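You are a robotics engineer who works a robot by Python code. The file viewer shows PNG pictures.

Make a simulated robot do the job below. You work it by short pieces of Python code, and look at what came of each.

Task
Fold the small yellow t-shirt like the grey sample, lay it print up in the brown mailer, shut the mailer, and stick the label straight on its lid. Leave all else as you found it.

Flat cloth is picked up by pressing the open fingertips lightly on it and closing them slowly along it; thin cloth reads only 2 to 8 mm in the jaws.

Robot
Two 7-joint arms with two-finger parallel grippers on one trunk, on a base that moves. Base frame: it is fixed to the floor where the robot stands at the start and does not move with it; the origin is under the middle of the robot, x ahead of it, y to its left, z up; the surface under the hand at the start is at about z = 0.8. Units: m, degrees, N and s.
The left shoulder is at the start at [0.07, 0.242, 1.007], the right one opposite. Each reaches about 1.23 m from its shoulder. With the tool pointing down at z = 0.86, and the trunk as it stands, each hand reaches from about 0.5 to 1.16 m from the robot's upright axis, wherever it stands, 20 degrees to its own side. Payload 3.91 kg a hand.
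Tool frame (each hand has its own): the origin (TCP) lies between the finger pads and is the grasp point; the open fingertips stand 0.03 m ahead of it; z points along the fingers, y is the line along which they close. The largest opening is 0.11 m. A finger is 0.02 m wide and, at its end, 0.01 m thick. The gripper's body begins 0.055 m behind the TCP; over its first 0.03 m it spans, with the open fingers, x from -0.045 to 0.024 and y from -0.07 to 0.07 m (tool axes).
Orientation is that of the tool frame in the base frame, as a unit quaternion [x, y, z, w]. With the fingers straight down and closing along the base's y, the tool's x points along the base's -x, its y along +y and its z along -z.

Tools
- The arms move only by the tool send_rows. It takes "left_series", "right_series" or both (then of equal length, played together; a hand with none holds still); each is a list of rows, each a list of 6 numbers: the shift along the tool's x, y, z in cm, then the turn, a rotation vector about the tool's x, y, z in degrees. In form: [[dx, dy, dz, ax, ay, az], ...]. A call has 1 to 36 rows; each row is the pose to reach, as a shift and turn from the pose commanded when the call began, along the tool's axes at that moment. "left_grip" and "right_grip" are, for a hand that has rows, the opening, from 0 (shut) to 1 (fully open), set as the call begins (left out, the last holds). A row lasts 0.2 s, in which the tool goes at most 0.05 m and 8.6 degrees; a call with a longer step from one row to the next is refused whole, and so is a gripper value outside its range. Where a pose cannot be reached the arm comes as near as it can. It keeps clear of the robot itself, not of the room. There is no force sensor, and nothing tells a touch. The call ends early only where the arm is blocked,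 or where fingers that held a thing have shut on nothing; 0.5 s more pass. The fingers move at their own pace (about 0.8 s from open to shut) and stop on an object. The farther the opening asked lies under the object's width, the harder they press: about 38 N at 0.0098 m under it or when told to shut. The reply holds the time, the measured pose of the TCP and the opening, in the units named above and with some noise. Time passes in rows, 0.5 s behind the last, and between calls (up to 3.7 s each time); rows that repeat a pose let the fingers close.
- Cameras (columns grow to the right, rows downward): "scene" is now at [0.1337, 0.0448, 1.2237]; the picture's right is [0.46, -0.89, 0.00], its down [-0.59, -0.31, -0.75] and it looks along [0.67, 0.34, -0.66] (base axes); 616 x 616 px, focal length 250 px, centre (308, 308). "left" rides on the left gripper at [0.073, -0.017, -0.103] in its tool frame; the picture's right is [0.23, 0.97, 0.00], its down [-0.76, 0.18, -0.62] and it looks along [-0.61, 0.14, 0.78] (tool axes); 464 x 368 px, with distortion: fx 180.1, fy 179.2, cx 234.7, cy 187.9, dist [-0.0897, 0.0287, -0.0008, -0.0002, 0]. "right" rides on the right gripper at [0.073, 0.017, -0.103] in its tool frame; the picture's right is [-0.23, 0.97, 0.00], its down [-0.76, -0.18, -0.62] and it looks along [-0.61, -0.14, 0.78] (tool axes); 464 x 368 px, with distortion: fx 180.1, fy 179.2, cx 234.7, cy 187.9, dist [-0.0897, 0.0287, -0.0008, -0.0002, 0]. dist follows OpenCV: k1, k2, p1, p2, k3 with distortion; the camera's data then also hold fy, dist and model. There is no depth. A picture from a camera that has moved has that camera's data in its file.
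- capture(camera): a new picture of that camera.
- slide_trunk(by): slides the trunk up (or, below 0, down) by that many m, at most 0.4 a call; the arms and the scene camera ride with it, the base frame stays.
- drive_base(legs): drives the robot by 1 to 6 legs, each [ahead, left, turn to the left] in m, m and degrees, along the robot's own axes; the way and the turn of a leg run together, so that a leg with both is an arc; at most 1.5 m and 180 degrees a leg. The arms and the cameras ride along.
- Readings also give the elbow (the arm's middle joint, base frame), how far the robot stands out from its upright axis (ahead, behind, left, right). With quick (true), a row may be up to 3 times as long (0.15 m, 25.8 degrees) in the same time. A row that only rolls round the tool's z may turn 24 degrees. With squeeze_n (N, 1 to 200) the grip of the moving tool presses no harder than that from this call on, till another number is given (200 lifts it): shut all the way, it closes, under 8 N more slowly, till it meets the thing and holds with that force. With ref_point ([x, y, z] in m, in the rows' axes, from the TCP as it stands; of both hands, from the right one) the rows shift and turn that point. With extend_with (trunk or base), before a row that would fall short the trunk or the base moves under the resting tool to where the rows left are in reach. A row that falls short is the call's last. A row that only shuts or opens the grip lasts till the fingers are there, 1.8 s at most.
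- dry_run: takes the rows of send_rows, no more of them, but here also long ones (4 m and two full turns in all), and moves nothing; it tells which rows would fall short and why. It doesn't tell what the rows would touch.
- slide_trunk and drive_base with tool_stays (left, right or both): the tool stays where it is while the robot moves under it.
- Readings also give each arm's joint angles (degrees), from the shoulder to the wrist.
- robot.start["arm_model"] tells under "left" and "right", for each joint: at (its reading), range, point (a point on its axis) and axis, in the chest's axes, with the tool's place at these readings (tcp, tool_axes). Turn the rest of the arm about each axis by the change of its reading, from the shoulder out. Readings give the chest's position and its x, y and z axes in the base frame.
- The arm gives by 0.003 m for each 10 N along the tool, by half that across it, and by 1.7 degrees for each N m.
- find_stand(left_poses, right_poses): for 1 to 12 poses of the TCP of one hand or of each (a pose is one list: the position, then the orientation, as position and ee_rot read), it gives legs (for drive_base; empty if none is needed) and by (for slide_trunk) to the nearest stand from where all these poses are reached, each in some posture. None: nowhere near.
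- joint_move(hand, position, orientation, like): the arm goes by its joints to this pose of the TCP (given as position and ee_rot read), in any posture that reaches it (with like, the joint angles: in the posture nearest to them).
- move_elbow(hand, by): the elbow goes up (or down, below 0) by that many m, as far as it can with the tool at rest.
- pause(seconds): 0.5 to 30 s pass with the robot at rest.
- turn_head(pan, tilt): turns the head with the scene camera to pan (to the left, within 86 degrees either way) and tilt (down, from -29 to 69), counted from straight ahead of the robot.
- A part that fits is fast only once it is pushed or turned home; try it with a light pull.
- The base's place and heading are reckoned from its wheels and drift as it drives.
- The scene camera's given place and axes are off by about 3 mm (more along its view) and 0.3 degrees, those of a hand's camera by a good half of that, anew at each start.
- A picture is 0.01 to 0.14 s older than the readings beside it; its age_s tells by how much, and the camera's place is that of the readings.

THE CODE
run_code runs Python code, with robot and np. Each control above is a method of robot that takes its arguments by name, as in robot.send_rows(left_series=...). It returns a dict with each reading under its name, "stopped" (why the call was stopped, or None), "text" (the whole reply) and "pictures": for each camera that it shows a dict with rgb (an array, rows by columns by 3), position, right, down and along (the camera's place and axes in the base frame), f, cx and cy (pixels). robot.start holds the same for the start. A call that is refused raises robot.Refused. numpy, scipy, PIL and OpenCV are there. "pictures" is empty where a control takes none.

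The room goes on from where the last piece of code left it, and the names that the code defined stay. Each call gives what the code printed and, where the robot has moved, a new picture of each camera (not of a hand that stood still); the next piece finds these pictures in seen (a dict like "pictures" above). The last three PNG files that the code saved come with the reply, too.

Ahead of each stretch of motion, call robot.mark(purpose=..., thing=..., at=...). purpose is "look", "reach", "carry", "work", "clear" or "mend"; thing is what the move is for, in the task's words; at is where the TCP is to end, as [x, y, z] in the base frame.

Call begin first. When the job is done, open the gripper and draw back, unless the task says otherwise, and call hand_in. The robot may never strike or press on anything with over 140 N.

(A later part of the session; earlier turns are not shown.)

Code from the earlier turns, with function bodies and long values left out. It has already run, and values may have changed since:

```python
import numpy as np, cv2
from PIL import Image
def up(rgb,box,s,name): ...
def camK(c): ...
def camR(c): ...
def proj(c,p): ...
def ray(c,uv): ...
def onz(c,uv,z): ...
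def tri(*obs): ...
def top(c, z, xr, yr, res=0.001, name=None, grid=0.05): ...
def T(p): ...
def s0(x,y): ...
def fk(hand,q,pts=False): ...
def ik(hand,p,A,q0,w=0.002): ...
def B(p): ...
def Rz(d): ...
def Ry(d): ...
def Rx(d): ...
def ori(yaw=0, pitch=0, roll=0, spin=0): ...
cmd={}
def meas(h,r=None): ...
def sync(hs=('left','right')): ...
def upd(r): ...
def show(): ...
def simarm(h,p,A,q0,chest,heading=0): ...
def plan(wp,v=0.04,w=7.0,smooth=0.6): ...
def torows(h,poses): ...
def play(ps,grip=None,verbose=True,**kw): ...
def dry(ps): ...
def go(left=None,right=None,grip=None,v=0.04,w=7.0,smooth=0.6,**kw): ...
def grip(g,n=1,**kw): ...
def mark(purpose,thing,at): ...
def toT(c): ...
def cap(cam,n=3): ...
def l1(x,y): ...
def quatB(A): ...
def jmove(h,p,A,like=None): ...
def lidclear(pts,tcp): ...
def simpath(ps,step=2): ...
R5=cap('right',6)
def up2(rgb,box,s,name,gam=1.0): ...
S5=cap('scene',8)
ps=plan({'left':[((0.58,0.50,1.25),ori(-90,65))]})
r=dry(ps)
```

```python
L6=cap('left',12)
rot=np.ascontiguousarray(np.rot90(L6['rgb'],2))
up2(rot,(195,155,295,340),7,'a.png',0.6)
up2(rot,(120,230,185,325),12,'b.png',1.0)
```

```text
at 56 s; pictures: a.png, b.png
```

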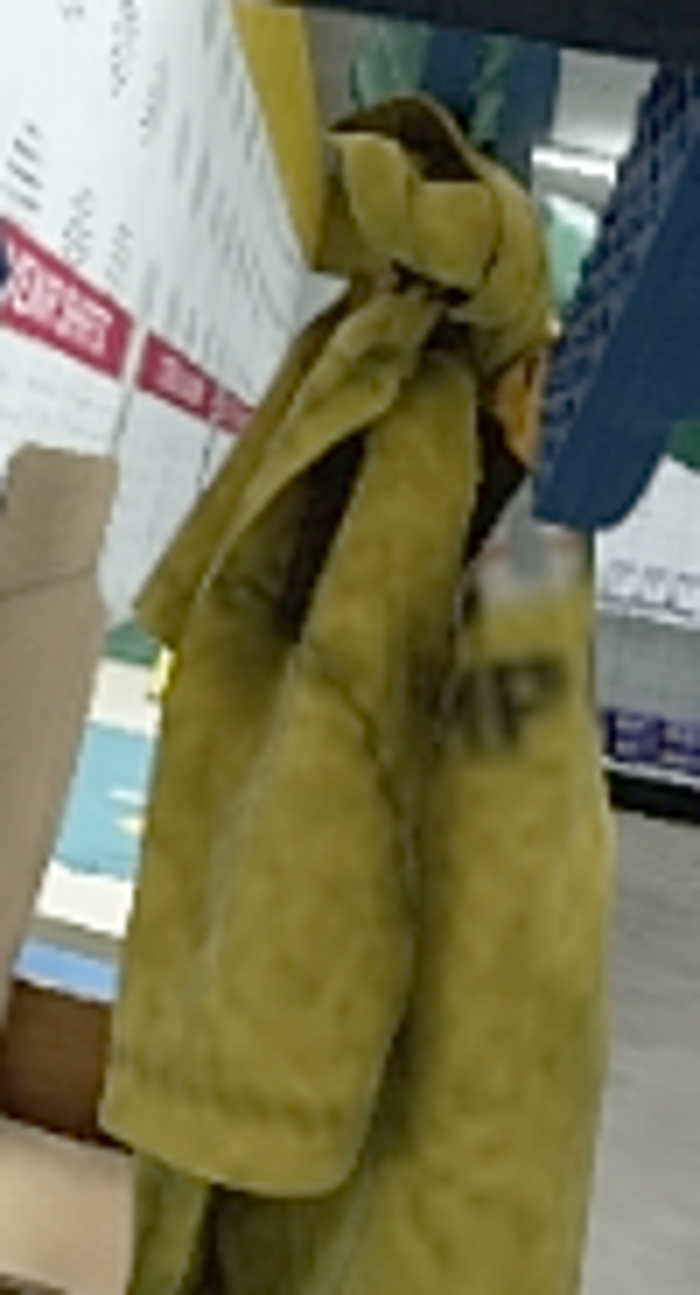

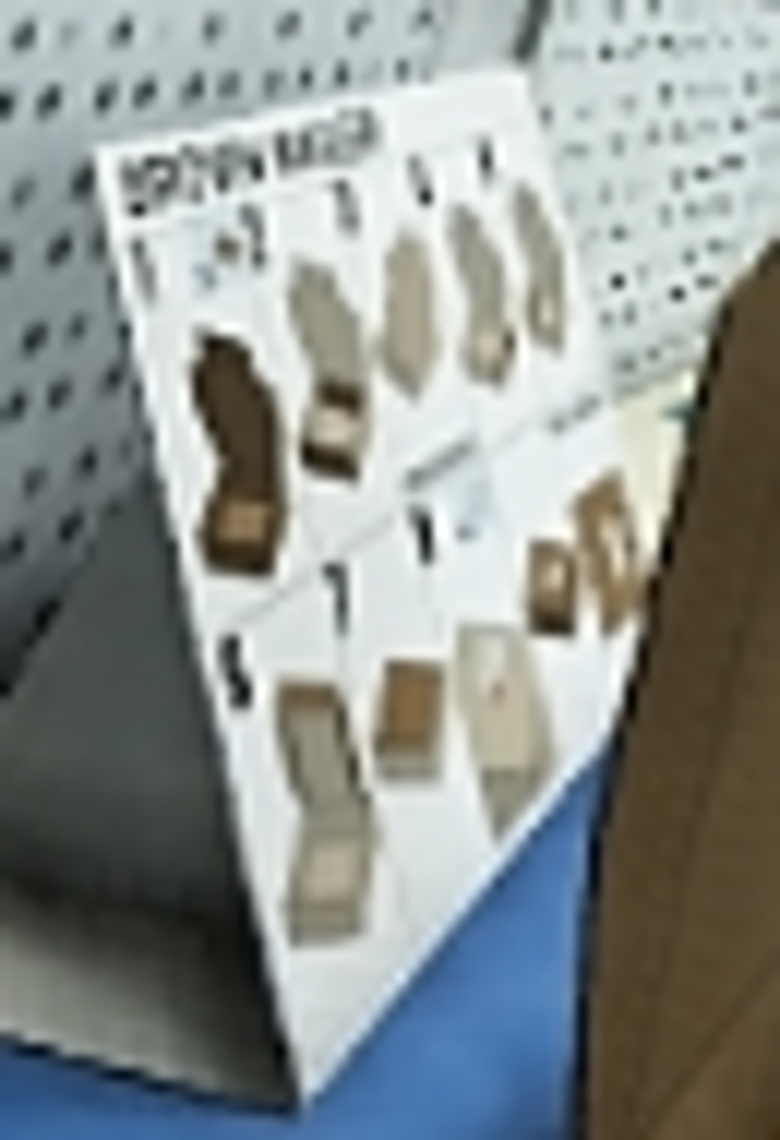

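```python
def lr(x,y,box=(195,155),s=7): return (463-(box[0]+x/s),367-(box[1]+y/s))
def r5(x,y): return (160+x/6,30+y/6)
for n,a in [('shoulder tip',(200,590)),('sleeve hem corner',(105,1115)),('sleeve hem front',(340,1185)),('held-side sleeve corner',(137,608)),('neck',(420,300)),('seam front',(400,800))]:
    v=ray(L6,lr(*a)); print(n)
    for l in (0.25,0.28,0.31,0.34,0.37):
        p=L6['position']+v*(l-L6['position'][1])/v[1]; uv=proj(R5,p)[0]; us=proj(S5,p)[0]
        print('  ',np.round(p,3),'in right',np.round((uv-[160,30])*6),'in scene',np.round((us-[210,180])*6))
```

```text
shoulder tip
   [0.598 0.25  1.191] in right [149. 375.] in scene [429. 510.]
   [0.595 0.28  1.194] in right [221. 513.] in scene [345. 502.]
   [0.593 0.31  1.197] in right [287. 637.] in scene [261. 494.]
   [0.59 0.34 1.2 ] in right [345. 749.] in scene [176. 486.]
   [0.587 0.37  1.203] in right [398. 851.] in scene [ 91. 478.]
sleeve hem corner
   [0.595 0.25  1.049] in right [262. 284.] in scene [447. 824.]
   [0.592 0.28  1.064] in right [302. 387.] in scene [372. 796.]
   [0.59  0.31  1.078] in right [341. 489.] in scene [295. 767.]
   [0.587 0.34  1.092] in right [379. 588.] in scene [216. 737.]
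   [0.584 0.37  1.107] in right [416. 686.] in scene [135. 706.]
sleeve hem front
   [0.53  0.25  1.048] in right [459. 208.] in scene [417. 930.]
   [0.533 0.28  1.062] in right [482. 321.] in scene [338. 891.]
   [0.535 0.31  1.077] in right [504. 431.] in scene [258. 852.]
   [0.538 0.34  1.091] in right [526. 540.] in scene [177. 813.]
   [0.54  0.37  1.106] in right [547. 645.] in scene [ 95. 773.]
held-side sleeve corner
   [0.615 0.25  1.182] in right [ 90. 395.] in scene [438. 512.]
   [0.611 0.28  1.186] in right [166. 524.] in scene [356. 504.]
   [0.607 0.31  1.189] in right [236. 643.] in scene [274. 496.]
   [0.602 0.34  1.193] in right [300. 751.] in scene [190. 488.]
   [0.598 0.37  1.197] in right [358. 850.] in scene [106. 480.]
neck
   [0.552 0.25  1.286] in right [313. 388.] in scene [382. 291.]
   [0.552 0.28  1.281] in right [390. 595.] in scene [287. 301.]
   [0.553 0.31  1.277] in right [450. 755.] in scene [195. 312.]
   [0.554 0.34  1.272] in right [497. 883.] in scene [104. 322.]
   [0.555 0.37  1.267] in right [535. 985.] in scene [ 16. 332.]
seam front
   [0.532 0.25  1.147] in right [453. 239.] in scene [401. 709.]
   [0.535 0.28  1.154] in right [483. 381.] in scene [315. 685.]
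   [0.537 0.31  1.16 ] in right [511. 513.] in scene [230. 660.]
   [0.54  0.34  1.167] in right [536. 634.] in scene [145. 636.]
   [0.542 0.37  1.173] in right [559. 747.] in scene [ 60. 612.]
at 56 s; pictures: none, as the robot has not moved
```

```python
mark('reach','the yellow t-shirt',(0.635,0.39,1.245))
go(left=[((0.635,0.39,1.245),ori(-108,62))],v=0.03)
L7=cap('left',10); rot=np.ascontiguousarray(np.rot90(L7['rgb'],2))
up2(rot,(160,150,330,368),6,'a.png',0.6)
```

```text
t 57.7 stopped None base [-0.0698, 0.1152, 14.7] chest [-0.0301  0.1331  1.2048]
left [0.6349 0.3903 1.2454] z [-0.27 -0.84 -0.47] y [ 0.95 -0.31  0.  ] w 0.0663 elbow [0.3126 0.828  1.144 ] q [73.7, 60.0, -53.4, 106.2, 142.1, -81.3, -57.7] err mm [-0.1  0.3  0.4]
right [0.55   0.3007 1.3303] z [-0.  0. -1.] y [-1.    0.09  0.  ] w 0.0063 elbow [ 0.525  -0.1927  1.414 ] q [112.2, 12.8, -78.6, 100.2, 114.2, -101.0, 7.6] err mm [-0.   0.7  0.3]
at 58 s; pictures: scene, left, a.png
```

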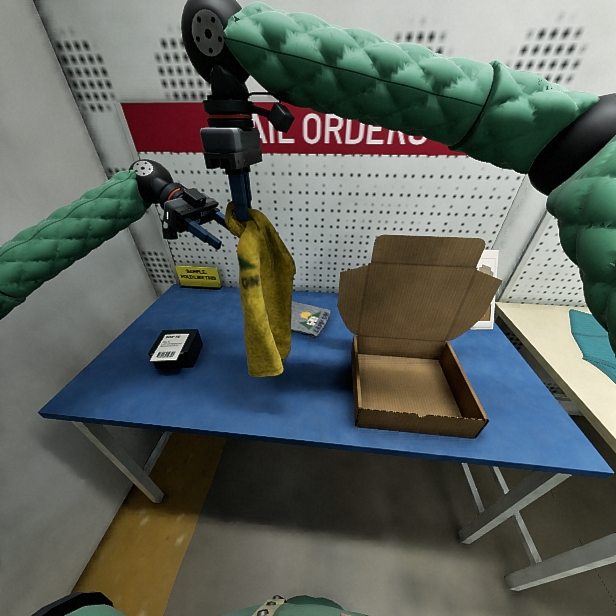

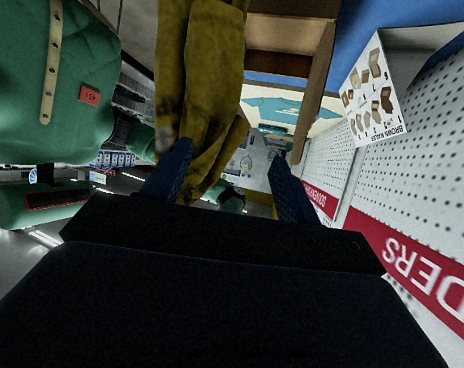

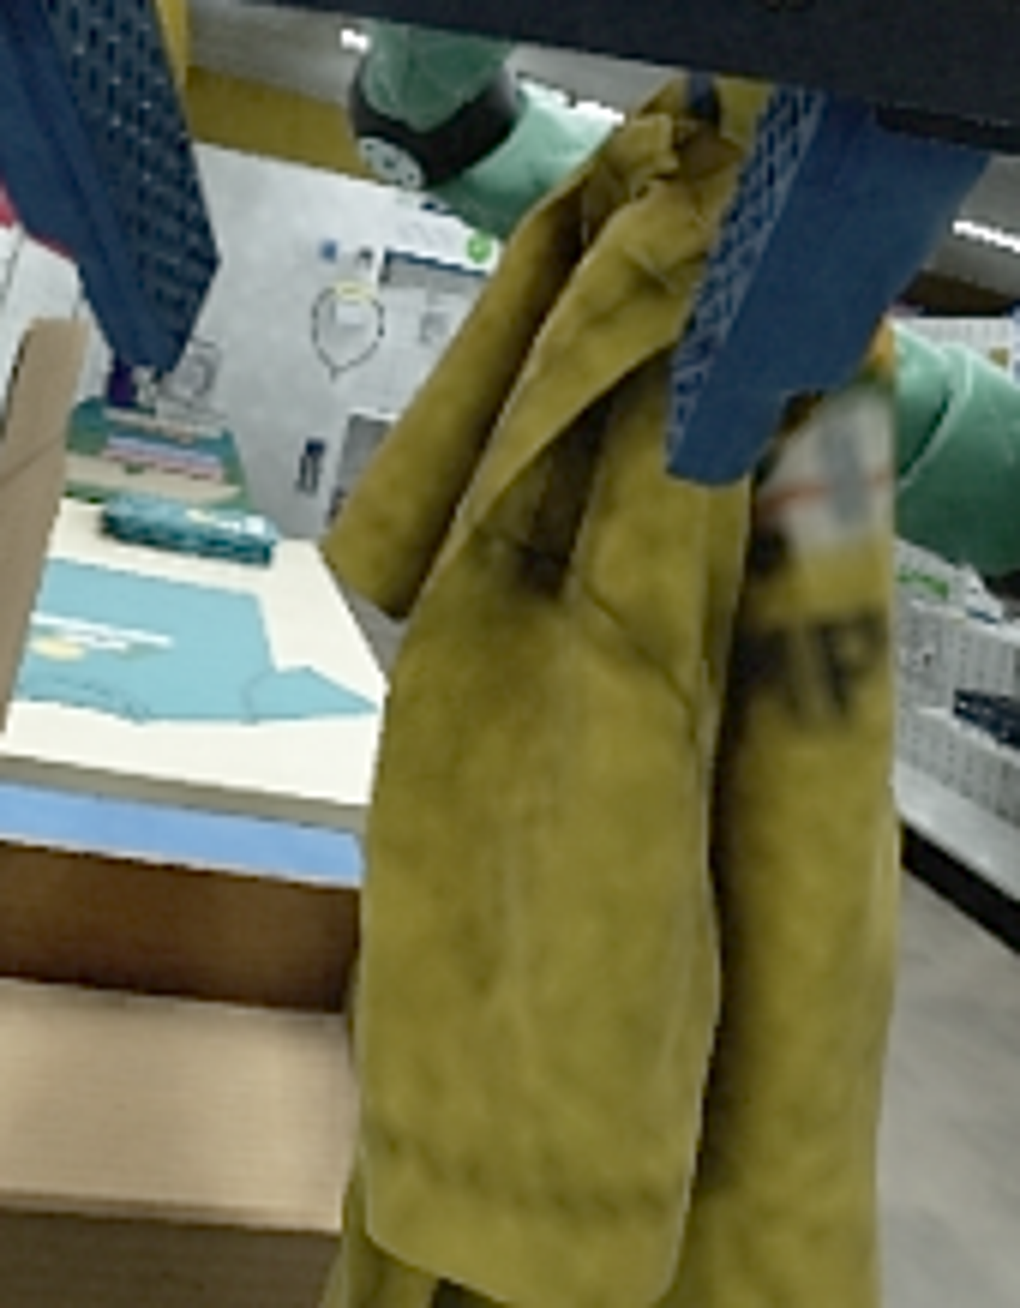

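```python
def l7(x,y): return lr(x,y,(160,150),6)
for n,a,b in [('shoulder tip',(212,578),(462,535)),('seam mid',(305,648),(578,582)),('seam front',(400,800),(695,720)),('hem corner',(103,1118),(368,1235)),('hem front',(345,1180),(670,1295)),('held sleeve',(137,608),(322,548)),('ridge bend',(365,430),(620,385)),('ridge outer',(300,395),(530,350)),('collar seam',(400,335),(670,290))]:
    p,e=tri((L6,lr(*a)),(L7,l7(*b))); print(n,np.round(p,3),np.round(e,4))
rot=np.ascontiguousarray(np.rot90(L7['rgb'],2)); up2(rot,(45,205,135,345),9,'a.png')
```

```text
shoulder tip [0.592 0.293 1.198] [0.0004 0.0004]
seam mid [0.565 0.293 1.19 ] [0.0026 0.0026]
seam front [0.536 0.297 1.163] [0.0055 0.0055]
hem corner [0.59  0.314 1.078] [0.001 0.001]
hem front [0.537 0.326 1.083] [0.0034 0.0034]
held sleeve [0.614 0.257 1.184] [0.0006 0.0006]
ridge bend [0.561 0.288 1.239] [0.0044 0.0044]
ridge outer [0.58  0.279 1.244] [0.0055 0.0055]
collar seam [0.556 0.295 1.263] [0.0059 0.0059]
at 58 s; pictures: a.png
```

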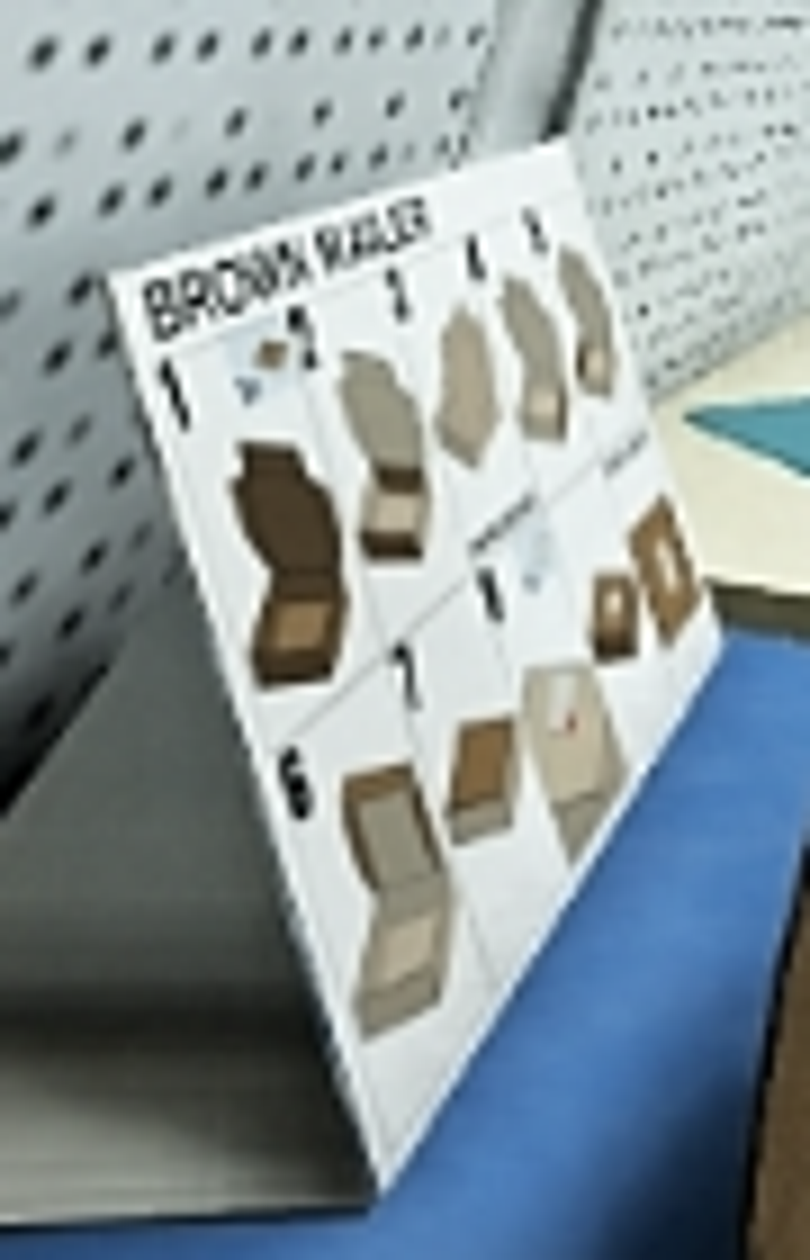

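```python
ps=plan({'left':[((0.60,0.45,1.29),ori(-95,62)),((0.56,0.45,1.31),ori(-90,62))],'right':[((0.55,0.30,1.33),ori(140)),((0.55,0.30,1.33),ori(212))]},w=8); r=dry(ps)
if 'every row' in r['text']:
    mark('work','the yellow t-shirt',(0.56,0.45,1.31))
    play(ps,{'left':0.4})
    L8=cap('left',10); S8=cap('scene',8)
    up2(np.ascontiguousarray(np.rot90(L8['rgb'],2)),(160,150,330,368),6,'a.png',0.6); up2(S8['rgb'],(170,180,320,390),6,'b.png',0.7)
```

```text
dry: 18 rows; every row is in reach
t 61.8 stopped None base [-0.0698, 0.1152, 14.7] chest [-0.0314  0.1338  1.2046]
left [0.5597 0.4503 1.3102] z [ 0.   -0.88 -0.47] y [ 1.  0. -0.] w 0.0442 elbow [0.1932 0.8866 1.185 ] q [75.1, 74.5, -48.7, 116.9, 142.4, -70.5, -45.1] err mm [-0.3  0.3  0.2]
right [0.5501 0.3002 1.3301] z [-0. -0. -1.] y [ 0.53 -0.85  0.  ] w 0.0059 elbow [ 0.5238 -0.1935  1.416 ] q [112.4, 12.9, -79.0, 100.1, 114.5, -101.1, -119.5] err mm [0.1 0.2 0.1]
at 63 s; pictures: scene, right, left, a.png, b.png
```

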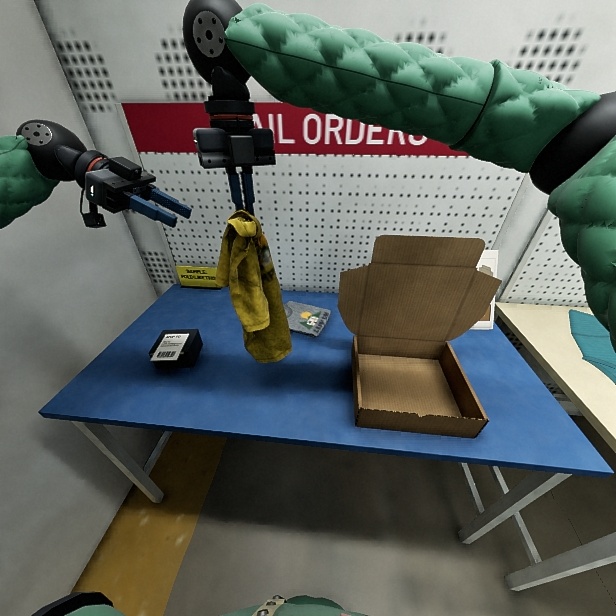

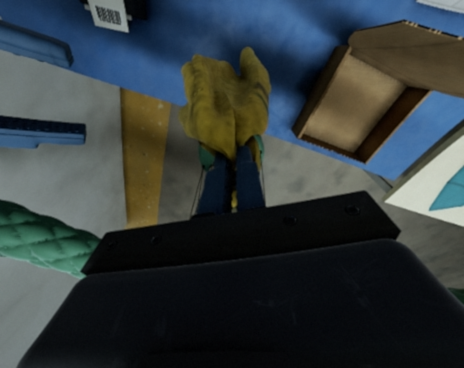

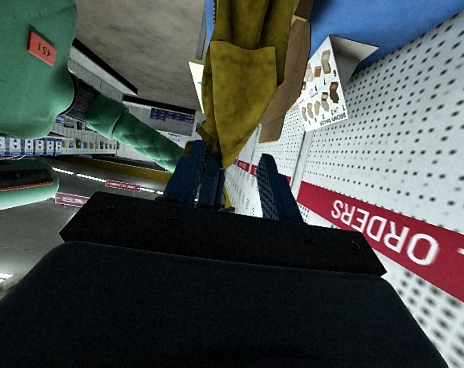

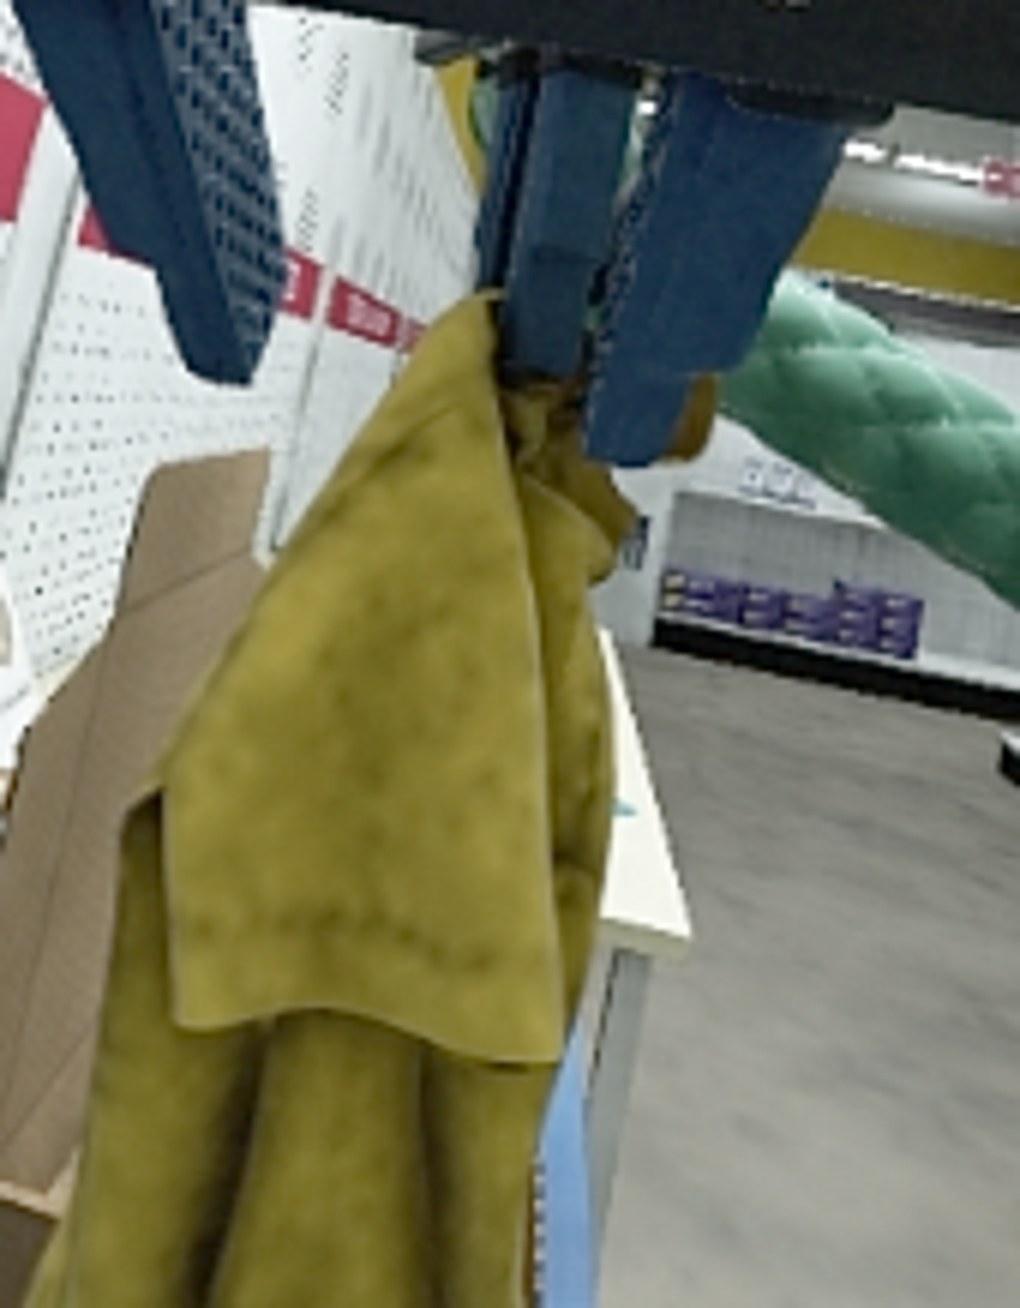

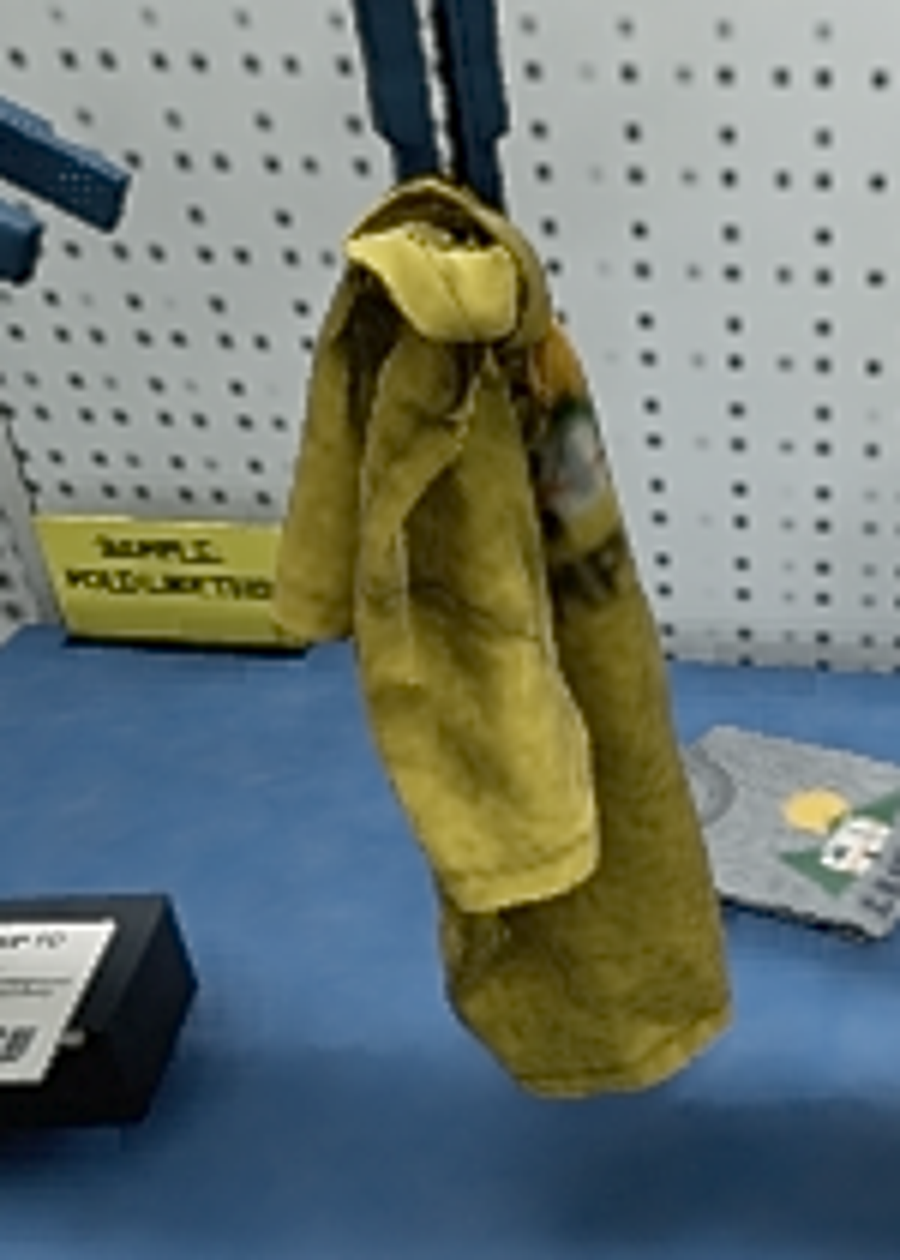

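```python
R8=cap('right',6)
def s8(x,y): return (170+x/6,180+y/6)
for n,a in [('shoulder tip',(495,390)),('edge 2',(520,560)),('edge 3',(545,800)),('hem top corner',(557,1060)),('hem far corner',(178,1025)),('top',(485,295)),('seam mid',(370,460)),('seam far',(270,570))]:
    v=ray(L8,l7(*a)); print(n)
    for l in (0.31,0.325,0.34,0.355,0.37):
        p=L8['position']+v*(l-L8['position'][1])/v[1]; uv=proj(R8,p)[0]; us=proj(S8,p)[0]
        print('  ',np.round(p,3),'in right',np.round((uv-[160,30])*6),'in scene',np.round((us-[170,180])*6))
up2(R8['rgb'],(160,30,300,200),6,'a.png',0.7)
```

```text
shoulder tip
   [0.549 0.31  1.292] in right [381. 726.] in scene [420. 264.]
   [0.549 0.325 1.292] in right [278. 699.] in scene [371. 262.]
   [0.548 0.34  1.293] in right [173. 672.] in scene [322. 260.]
   [0.548 0.355 1.293] in right [ 66. 645.] in scene [274. 259.]
   [0.548 0.37  1.293] in right [-44. 617.] in scene [225. 257.]
edge 2
   [0.536 0.31  1.254] in right [370. 692.] in scene [425. 401.]
   [0.536 0.325 1.257] in right [287. 671.] in scene [377. 392.]
   [0.537 0.34  1.259] in right [201. 650.] in scene [329. 382.]
   [0.537 0.355 1.261] in right [110. 628.] in scene [281. 373.]
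   [0.537 0.37  1.264] in right [ 16. 606.] in scene [233. 363.]
edge 3
   [0.52  0.31  1.203] in right [363. 653.] in scene [435. 574.]
   [0.521 0.325 1.208] in right [297. 638.] in scene [388. 556.]
   [0.523 0.34  1.213] in right [227. 622.] in scene [340. 537.]
   [0.524 0.355 1.218] in right [153. 605.] in scene [293. 518.]
   [0.525 0.37  1.224] in right [ 74. 587.] in scene [246. 499.]
hem top corner
   [0.507 0.31  1.148] in right [362. 615.] in scene [447. 738.]
   [0.509 0.325 1.156] in right [307. 603.] in scene [401. 711.]
   [0.511 0.34  1.165] in right [249. 590.] in scene [355. 685.]
   [0.513 0.355 1.173] in right [186. 577.] in scene [308. 658.]
   [0.515 0.37  1.181] in right [118. 563.] in scene [261. 631.]
hem far corner
   [0.593 0.31  1.133] in right [463. 272.] in scene [520. 646.]
   [0.59  0.325 1.142] in right [399. 267.] in scene [477. 627.]
   [0.587 0.34  1.151] in right [331. 262.] in scene [433. 608.]
   [0.584 0.355 1.16 ] in right [258. 257.] in scene [387. 588.]
   [0.582 0.37  1.169] in right [179. 252.] in scene [341. 568.]
top
   [0.556 0.31  1.314] in right [388. 762.] in scene [416. 181.]
   [0.555 0.325 1.313] in right [269. 729.] in scene [366. 185.]
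   [0.554 0.34  1.312] in right [150. 697.] in scene [317. 188.]
   [0.554 0.355 1.311] in right [ 29. 664.] in scene [268. 191.]
   [0.553 0.37  1.31 ] in right [-92. 632.] in scene [219. 194.]
seam mid
   [0.576 0.31  1.27 ] in right [438. 504.] in scene [457. 309.]
   [0.574 0.325 1.271] in right [336. 487.] in scene [409. 305.]
   [0.572 0.34  1.273] in right [230. 470.] in scene [361. 301.]
   [0.57  0.355 1.274] in right [121. 453.] in scene [313. 297.]
   [0.568 0.37  1.275] in right [ 10. 436.] in scene [265. 293.]
seam far
   [0.594 0.31  1.239] in right [475. 341.] in scene [485. 380.]
   [0.591 0.325 1.242] in right [380. 331.] in scene [439. 372.]
   [0.588 0.34  1.245] in right [280. 321.] in scene [392. 365.]
   [0.585 0.355 1.249] in right [177. 311.] in scene [345. 357.]
   [0.582 0.37  1.252] in right [ 71. 302.] in scene [297. 349.]
at 63 s; pictures: a.png
```

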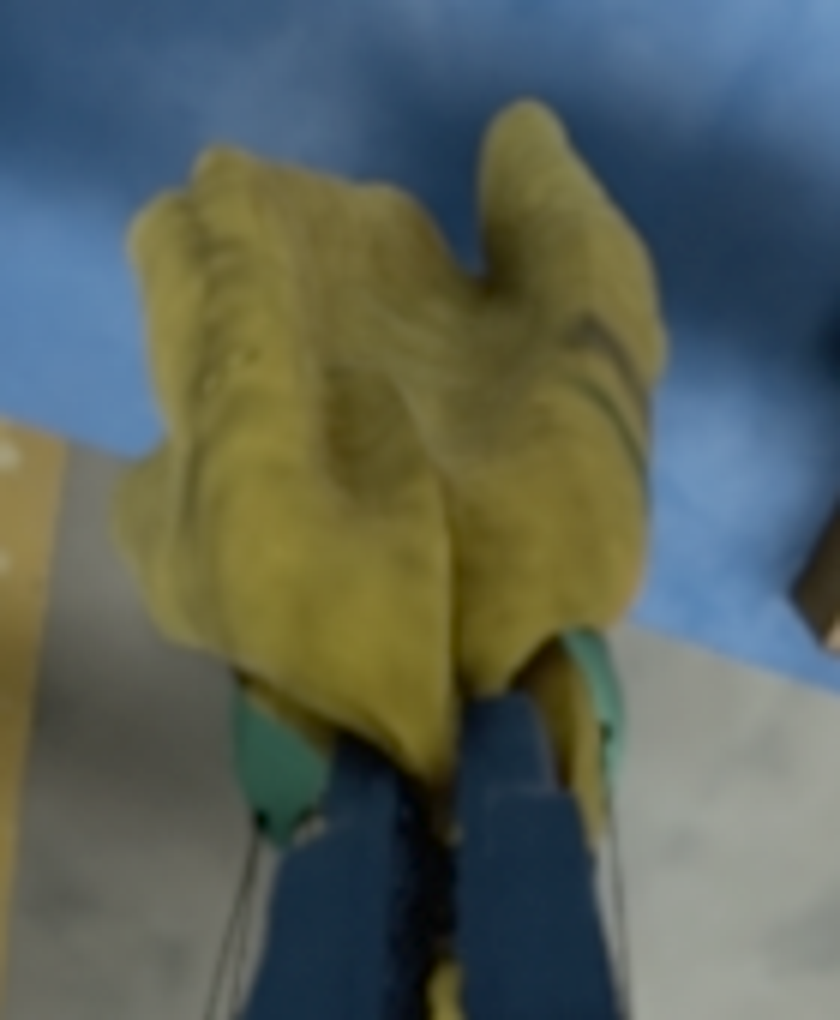

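```python
A=ori(-115,78); tip=np.array([0.559,0.312,1.282]); d=A[:,2]
mark('reach','the yellow t-shirt',tip-0.03*d)
go(left=[(tip-0.065*d,A)],grip={'left':0.46},v=0.03)
L9=cap('left',8); R9=cap('right',6)
def dots(c,pts,col=(255,0,0)):
    im=c['rgb'].copy()
    for uv in proj(c,pts):
        if 0<=uv[0]<im.shape[1] and 0<=uv[1]<im.shape[0]: im[int(round(uv[1])),int(round(uv[0]))]=col
    return im
pts=[tip+s*0.025*A[:,1]+t*0.01*A[:,0] for s in(-1,1) for t in(-1,0,1)]+[tip]
up2(np.ascontiguousarray(np.rot90(dots(L9,pts),2)),(160,150,330,300),6,'a.png',0.6); up2(dots(R9,pts),(140,20,320,200),6,'b.png',0.7)
```

```text
t 64.8 stopped None base [-0.0698, 0.1152, 14.7] chest [-0.03    0.1331  1.2054]
left [0.5865 0.3697 1.2952] z [-0.41 -0.89 -0.2 ] y [ 0.91 -0.42 -0.  ] w 0.0502 elbow [0.3131 0.8217 1.114 ] q [67.7, 58.5, -45.4, 109.6, 156.4, -78.4, -58.5] err mm [ 0.6  0.1 -0.3]
right [0.5504 0.3006 1.3299] z [-0. -0. -1.] y [ 0.53 -0.85  0.  ] w 0.0059 elbow [ 0.524  -0.1925  1.417 ] q [112.4, 12.8, -79.0, 100.2, 114.5, -101.0, -119.3] err mm [ 0.4  0.6 -0.1]
at 65 s; pictures: scene, left, a.png, b.png
```

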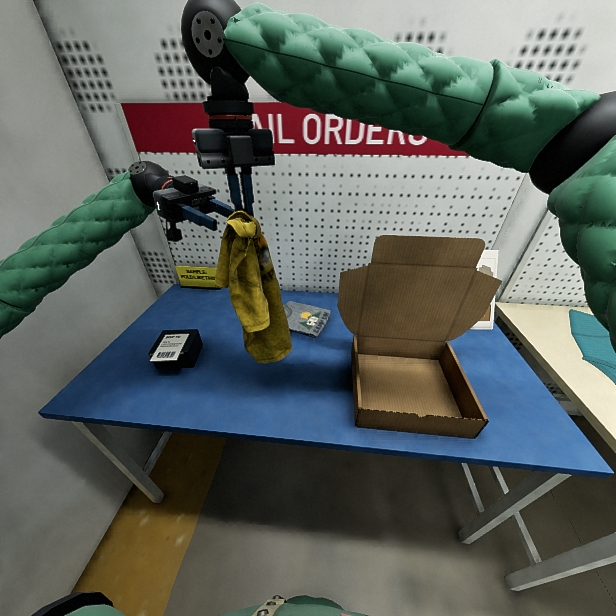

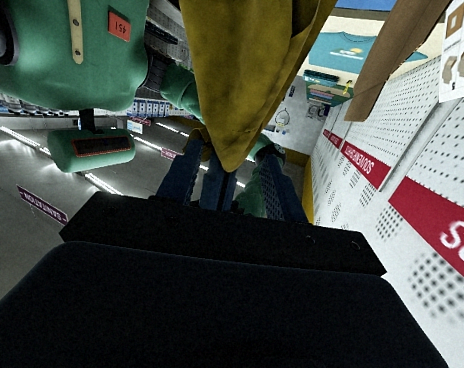

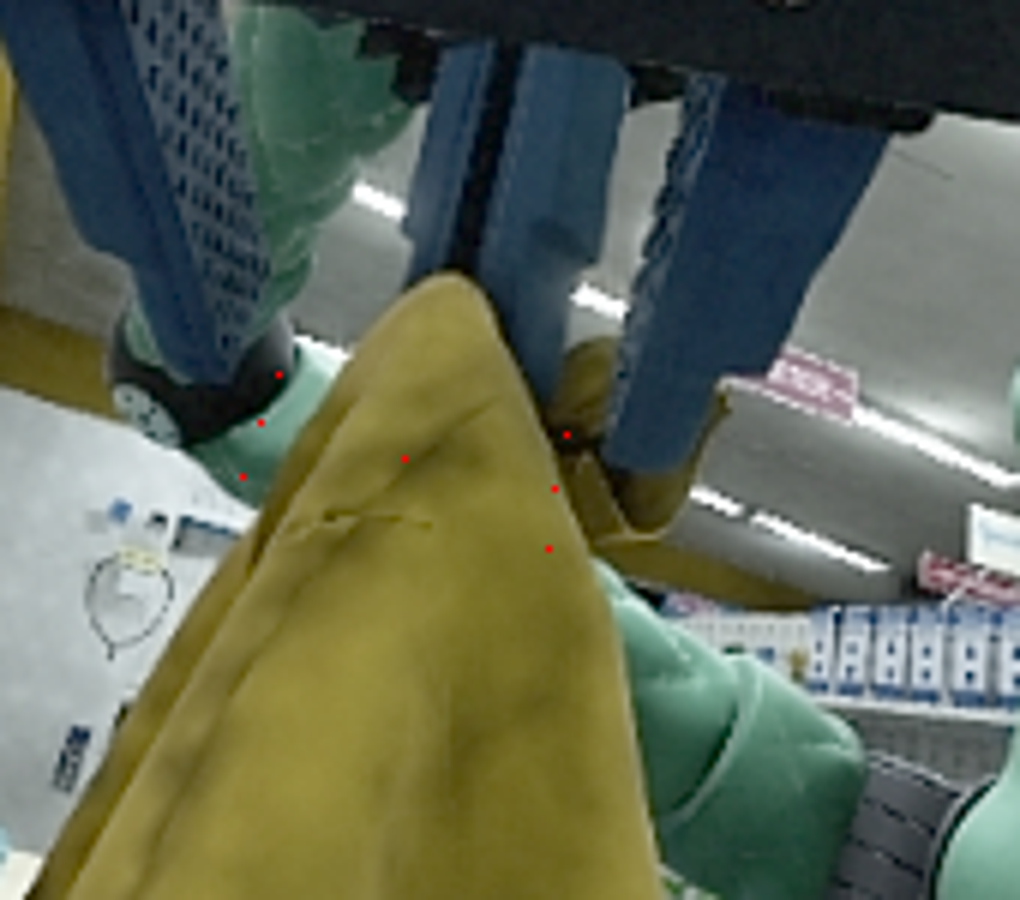

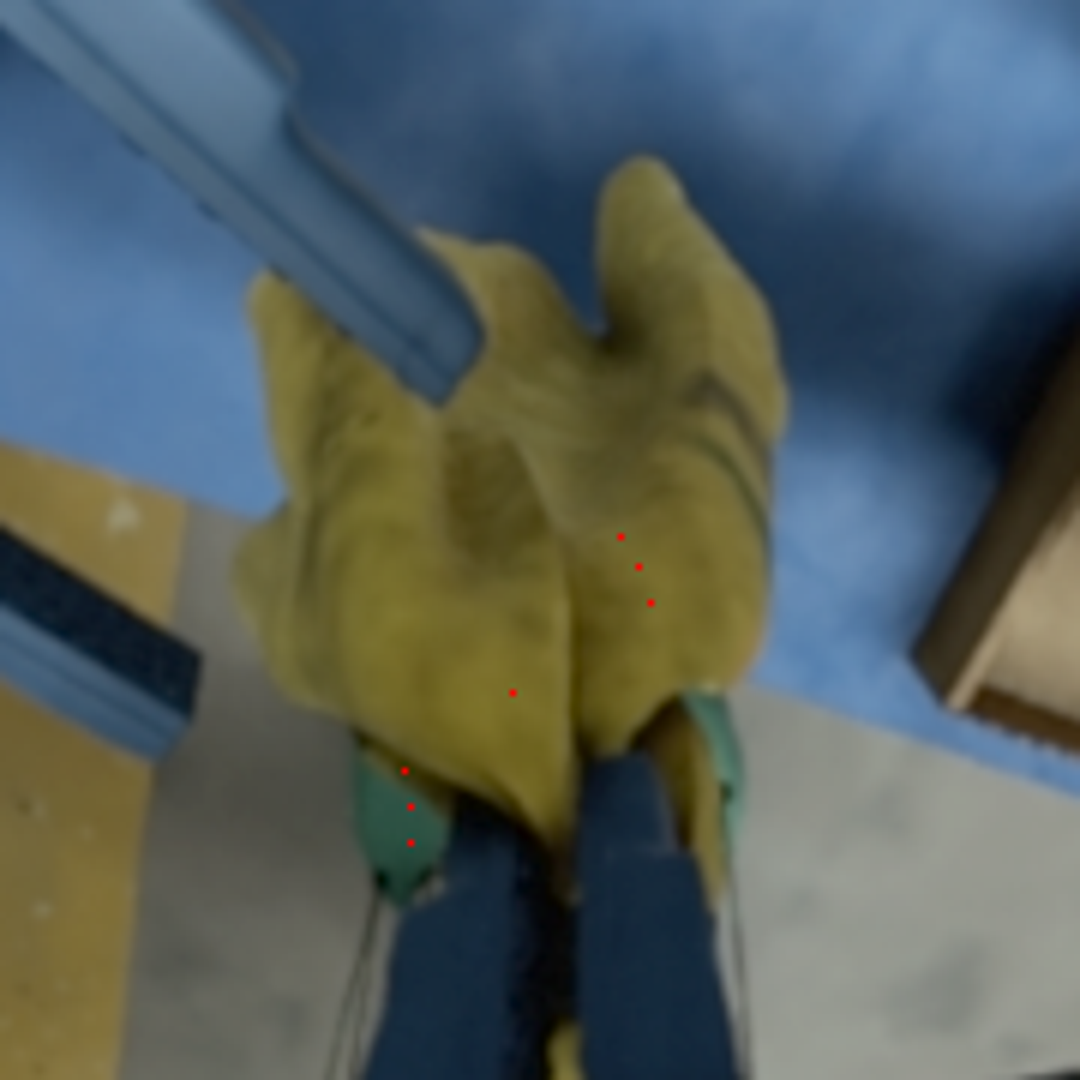

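```python
tip2=tip-0.003*A[:,1]+0.001*d
go(left=[(tip2-0.03*d,A)],v=0.015,verbose=False)
grip({'left':0.0})
L9=cap('left',4); R9=cap('right',4)
up2(np.ascontiguousarray(np.rot90(L9['rgb'],2)),(160,150,330,300),6,'a.png',0.6); up2(R9['rgb'],(140,20,320,200),6,'b.png',0.7)
```

```text
t 71.3 stopped None base [-0.0698, 0.1152, 14.7] chest [-0.0302  0.1328  1.2053]
left [0.5687 0.3395 1.2882] z [-0.41 -0.89 -0.21] y [ 0.91 -0.42  0.  ] w 0.0069 elbow [0.3225 0.81   1.092 ] q [64.3, 56.2, -41.7, 113.2, 153.0, -75.4, -55.1] err mm [0.5 0.5 0.2]
right [0.5498 0.3005 1.3302] z [-0.01 -0.   -1.  ] y [ 0.53 -0.85 -0.  ] w 0.0063 elbow [ 0.524  -0.1925  1.417 ] q [112.4, 12.7, -79.0, 100.1, 114.6, -101.0, -119.4] err mm [-0.2  0.5  0.2]
at 71 s; pictures: scene, left, a.png, b.png
```

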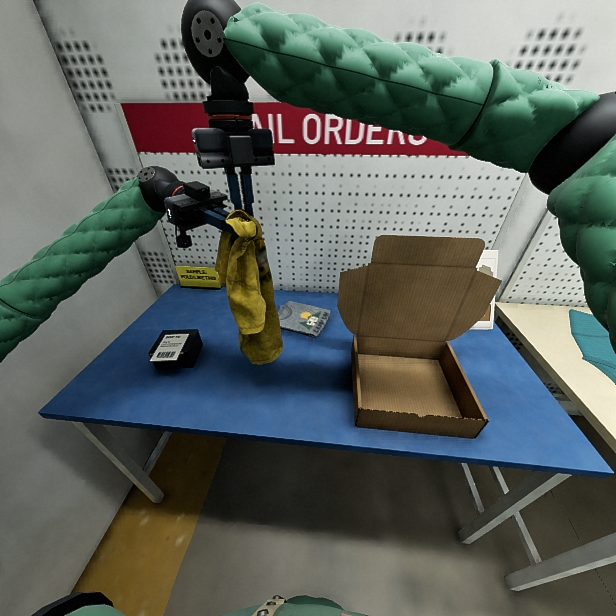

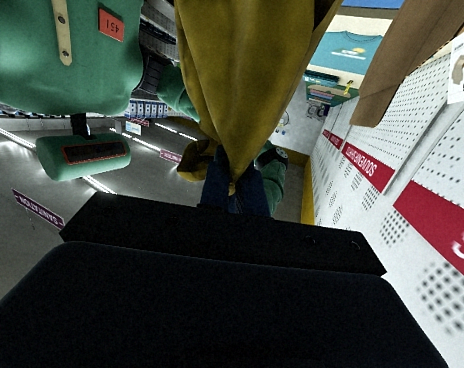

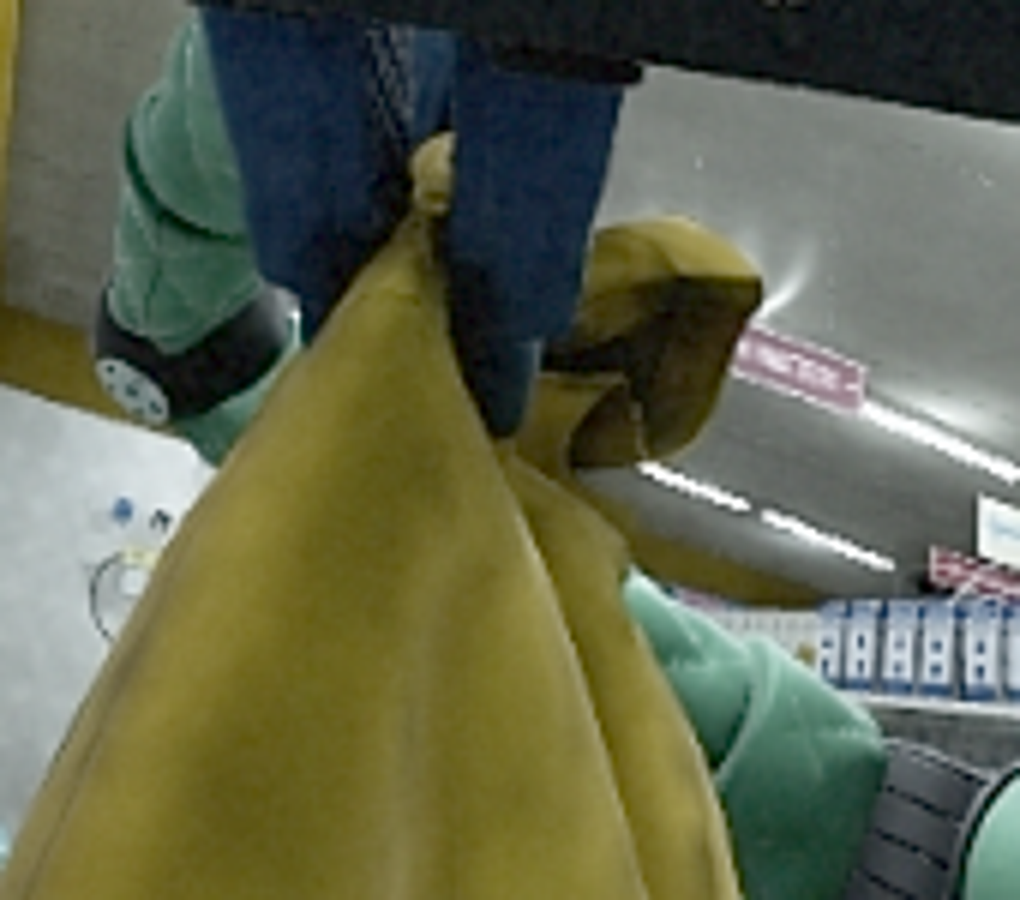

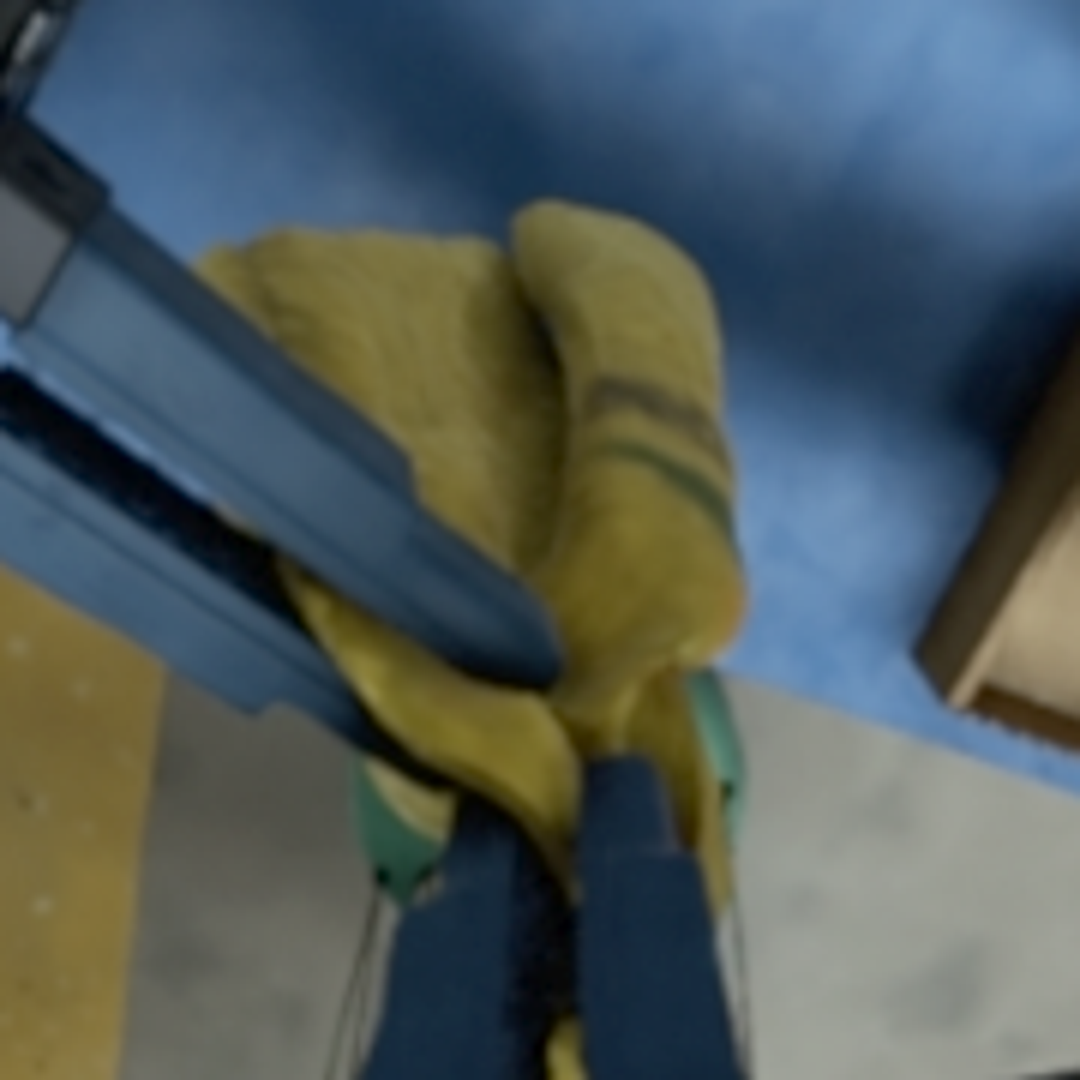

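```python
pl,Al=cmd['left']
ps=plan({'right':[((0.55,0.30,1.335),ori(212)),((0.545,0.285,1.385),ori(205)),((0.53,0.15,1.37),ori(140,10)),((0.50,0.10,1.20),ori(75,60))],
         'left':[(pl,Al),(pl,Al),((0.57,0.35,1.30),ori(-105,70)),((0.57,0.36,1.33),ori(-90,55))]},v=[0.002,0.03,0.04,0.04],w=8); simpath(ps); r=dry(ps)
```

```text
right q [109.  58. -98. 139.  91. -29.  13.] elbow [ 0.35 -0.55  1.3 ] lid clear 0.166 ik err 0.0 lmax 0.3
left q [ 78.  63. -48. 117. 131. -73. -31.] elbow [0.29 0.84 1.18] lid clear 0.256 ik err 0.0 lmax 0.84
dry: 25 rows; every row is in reach
at 71 s; pictures: scene
```

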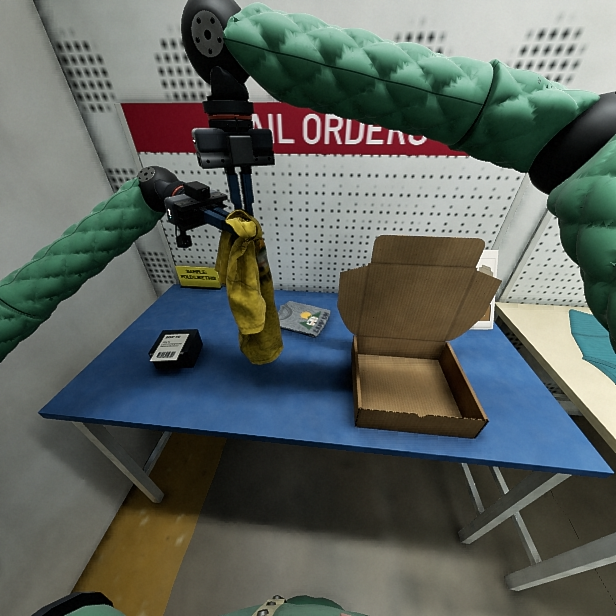

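```python
ps=plan({'right':[((0.55,0.30,1.335),ori(212)),((0.545,0.285,1.385),ori(205)),((0.53,0.16,1.37),ori(140,10)),((0.51,0.15,1.20),ori(75,55))],
         'left':[(pl,Al),(pl,Al),((0.57,0.35,1.30),ori(-105,70)),((0.57,0.36,1.33),ori(-90,55))]},v=[0.002,0.03,0.04,0.04],w=8)
mark('reach','the other shoulder of the yellow t-shirt',(0.51,0.15,1.20))
play(ps,{'right':0.33})
S9=cap('scene',8); R9=cap('right',8)
up2(S9['rgb'],(170,180,320,410),6,'a.png',0.7); up2(np.ascontiguousarray(np.rot90(R9['rgb'],2)),(130,150,330,368),5,'b.png',0.6)
```

```text
t 77.5 stopped None base [-0.0698, 0.1152, 14.7] chest [-0.032   0.1302  1.2049]
left [0.5701 0.3604 1.3299] z [-0.   -0.82 -0.57] y [ 1. -0. -0.] w 0.0066 elbow [0.2891 0.8452 1.183 ] q [79.8, 63.3, -48.4, 117.9, 130.9, -73.1, -30.7] err mm [ 0.1  0.4 -0.1]
right [0.5101 0.1497 1.2005] z [ 0.21  0.79 -0.58] y [-0.97  0.26  0.  ] w 0.0363 elbow [ 0.3762 -0.4916  1.383 ] q [119.0, 48.5, -106.1, 136.5, 90.3, -27.1, 20.7] err mm [ 0.1 -0.3  0.5]
at 78 s; pictures: scene, right, left, a.png, b.png
```

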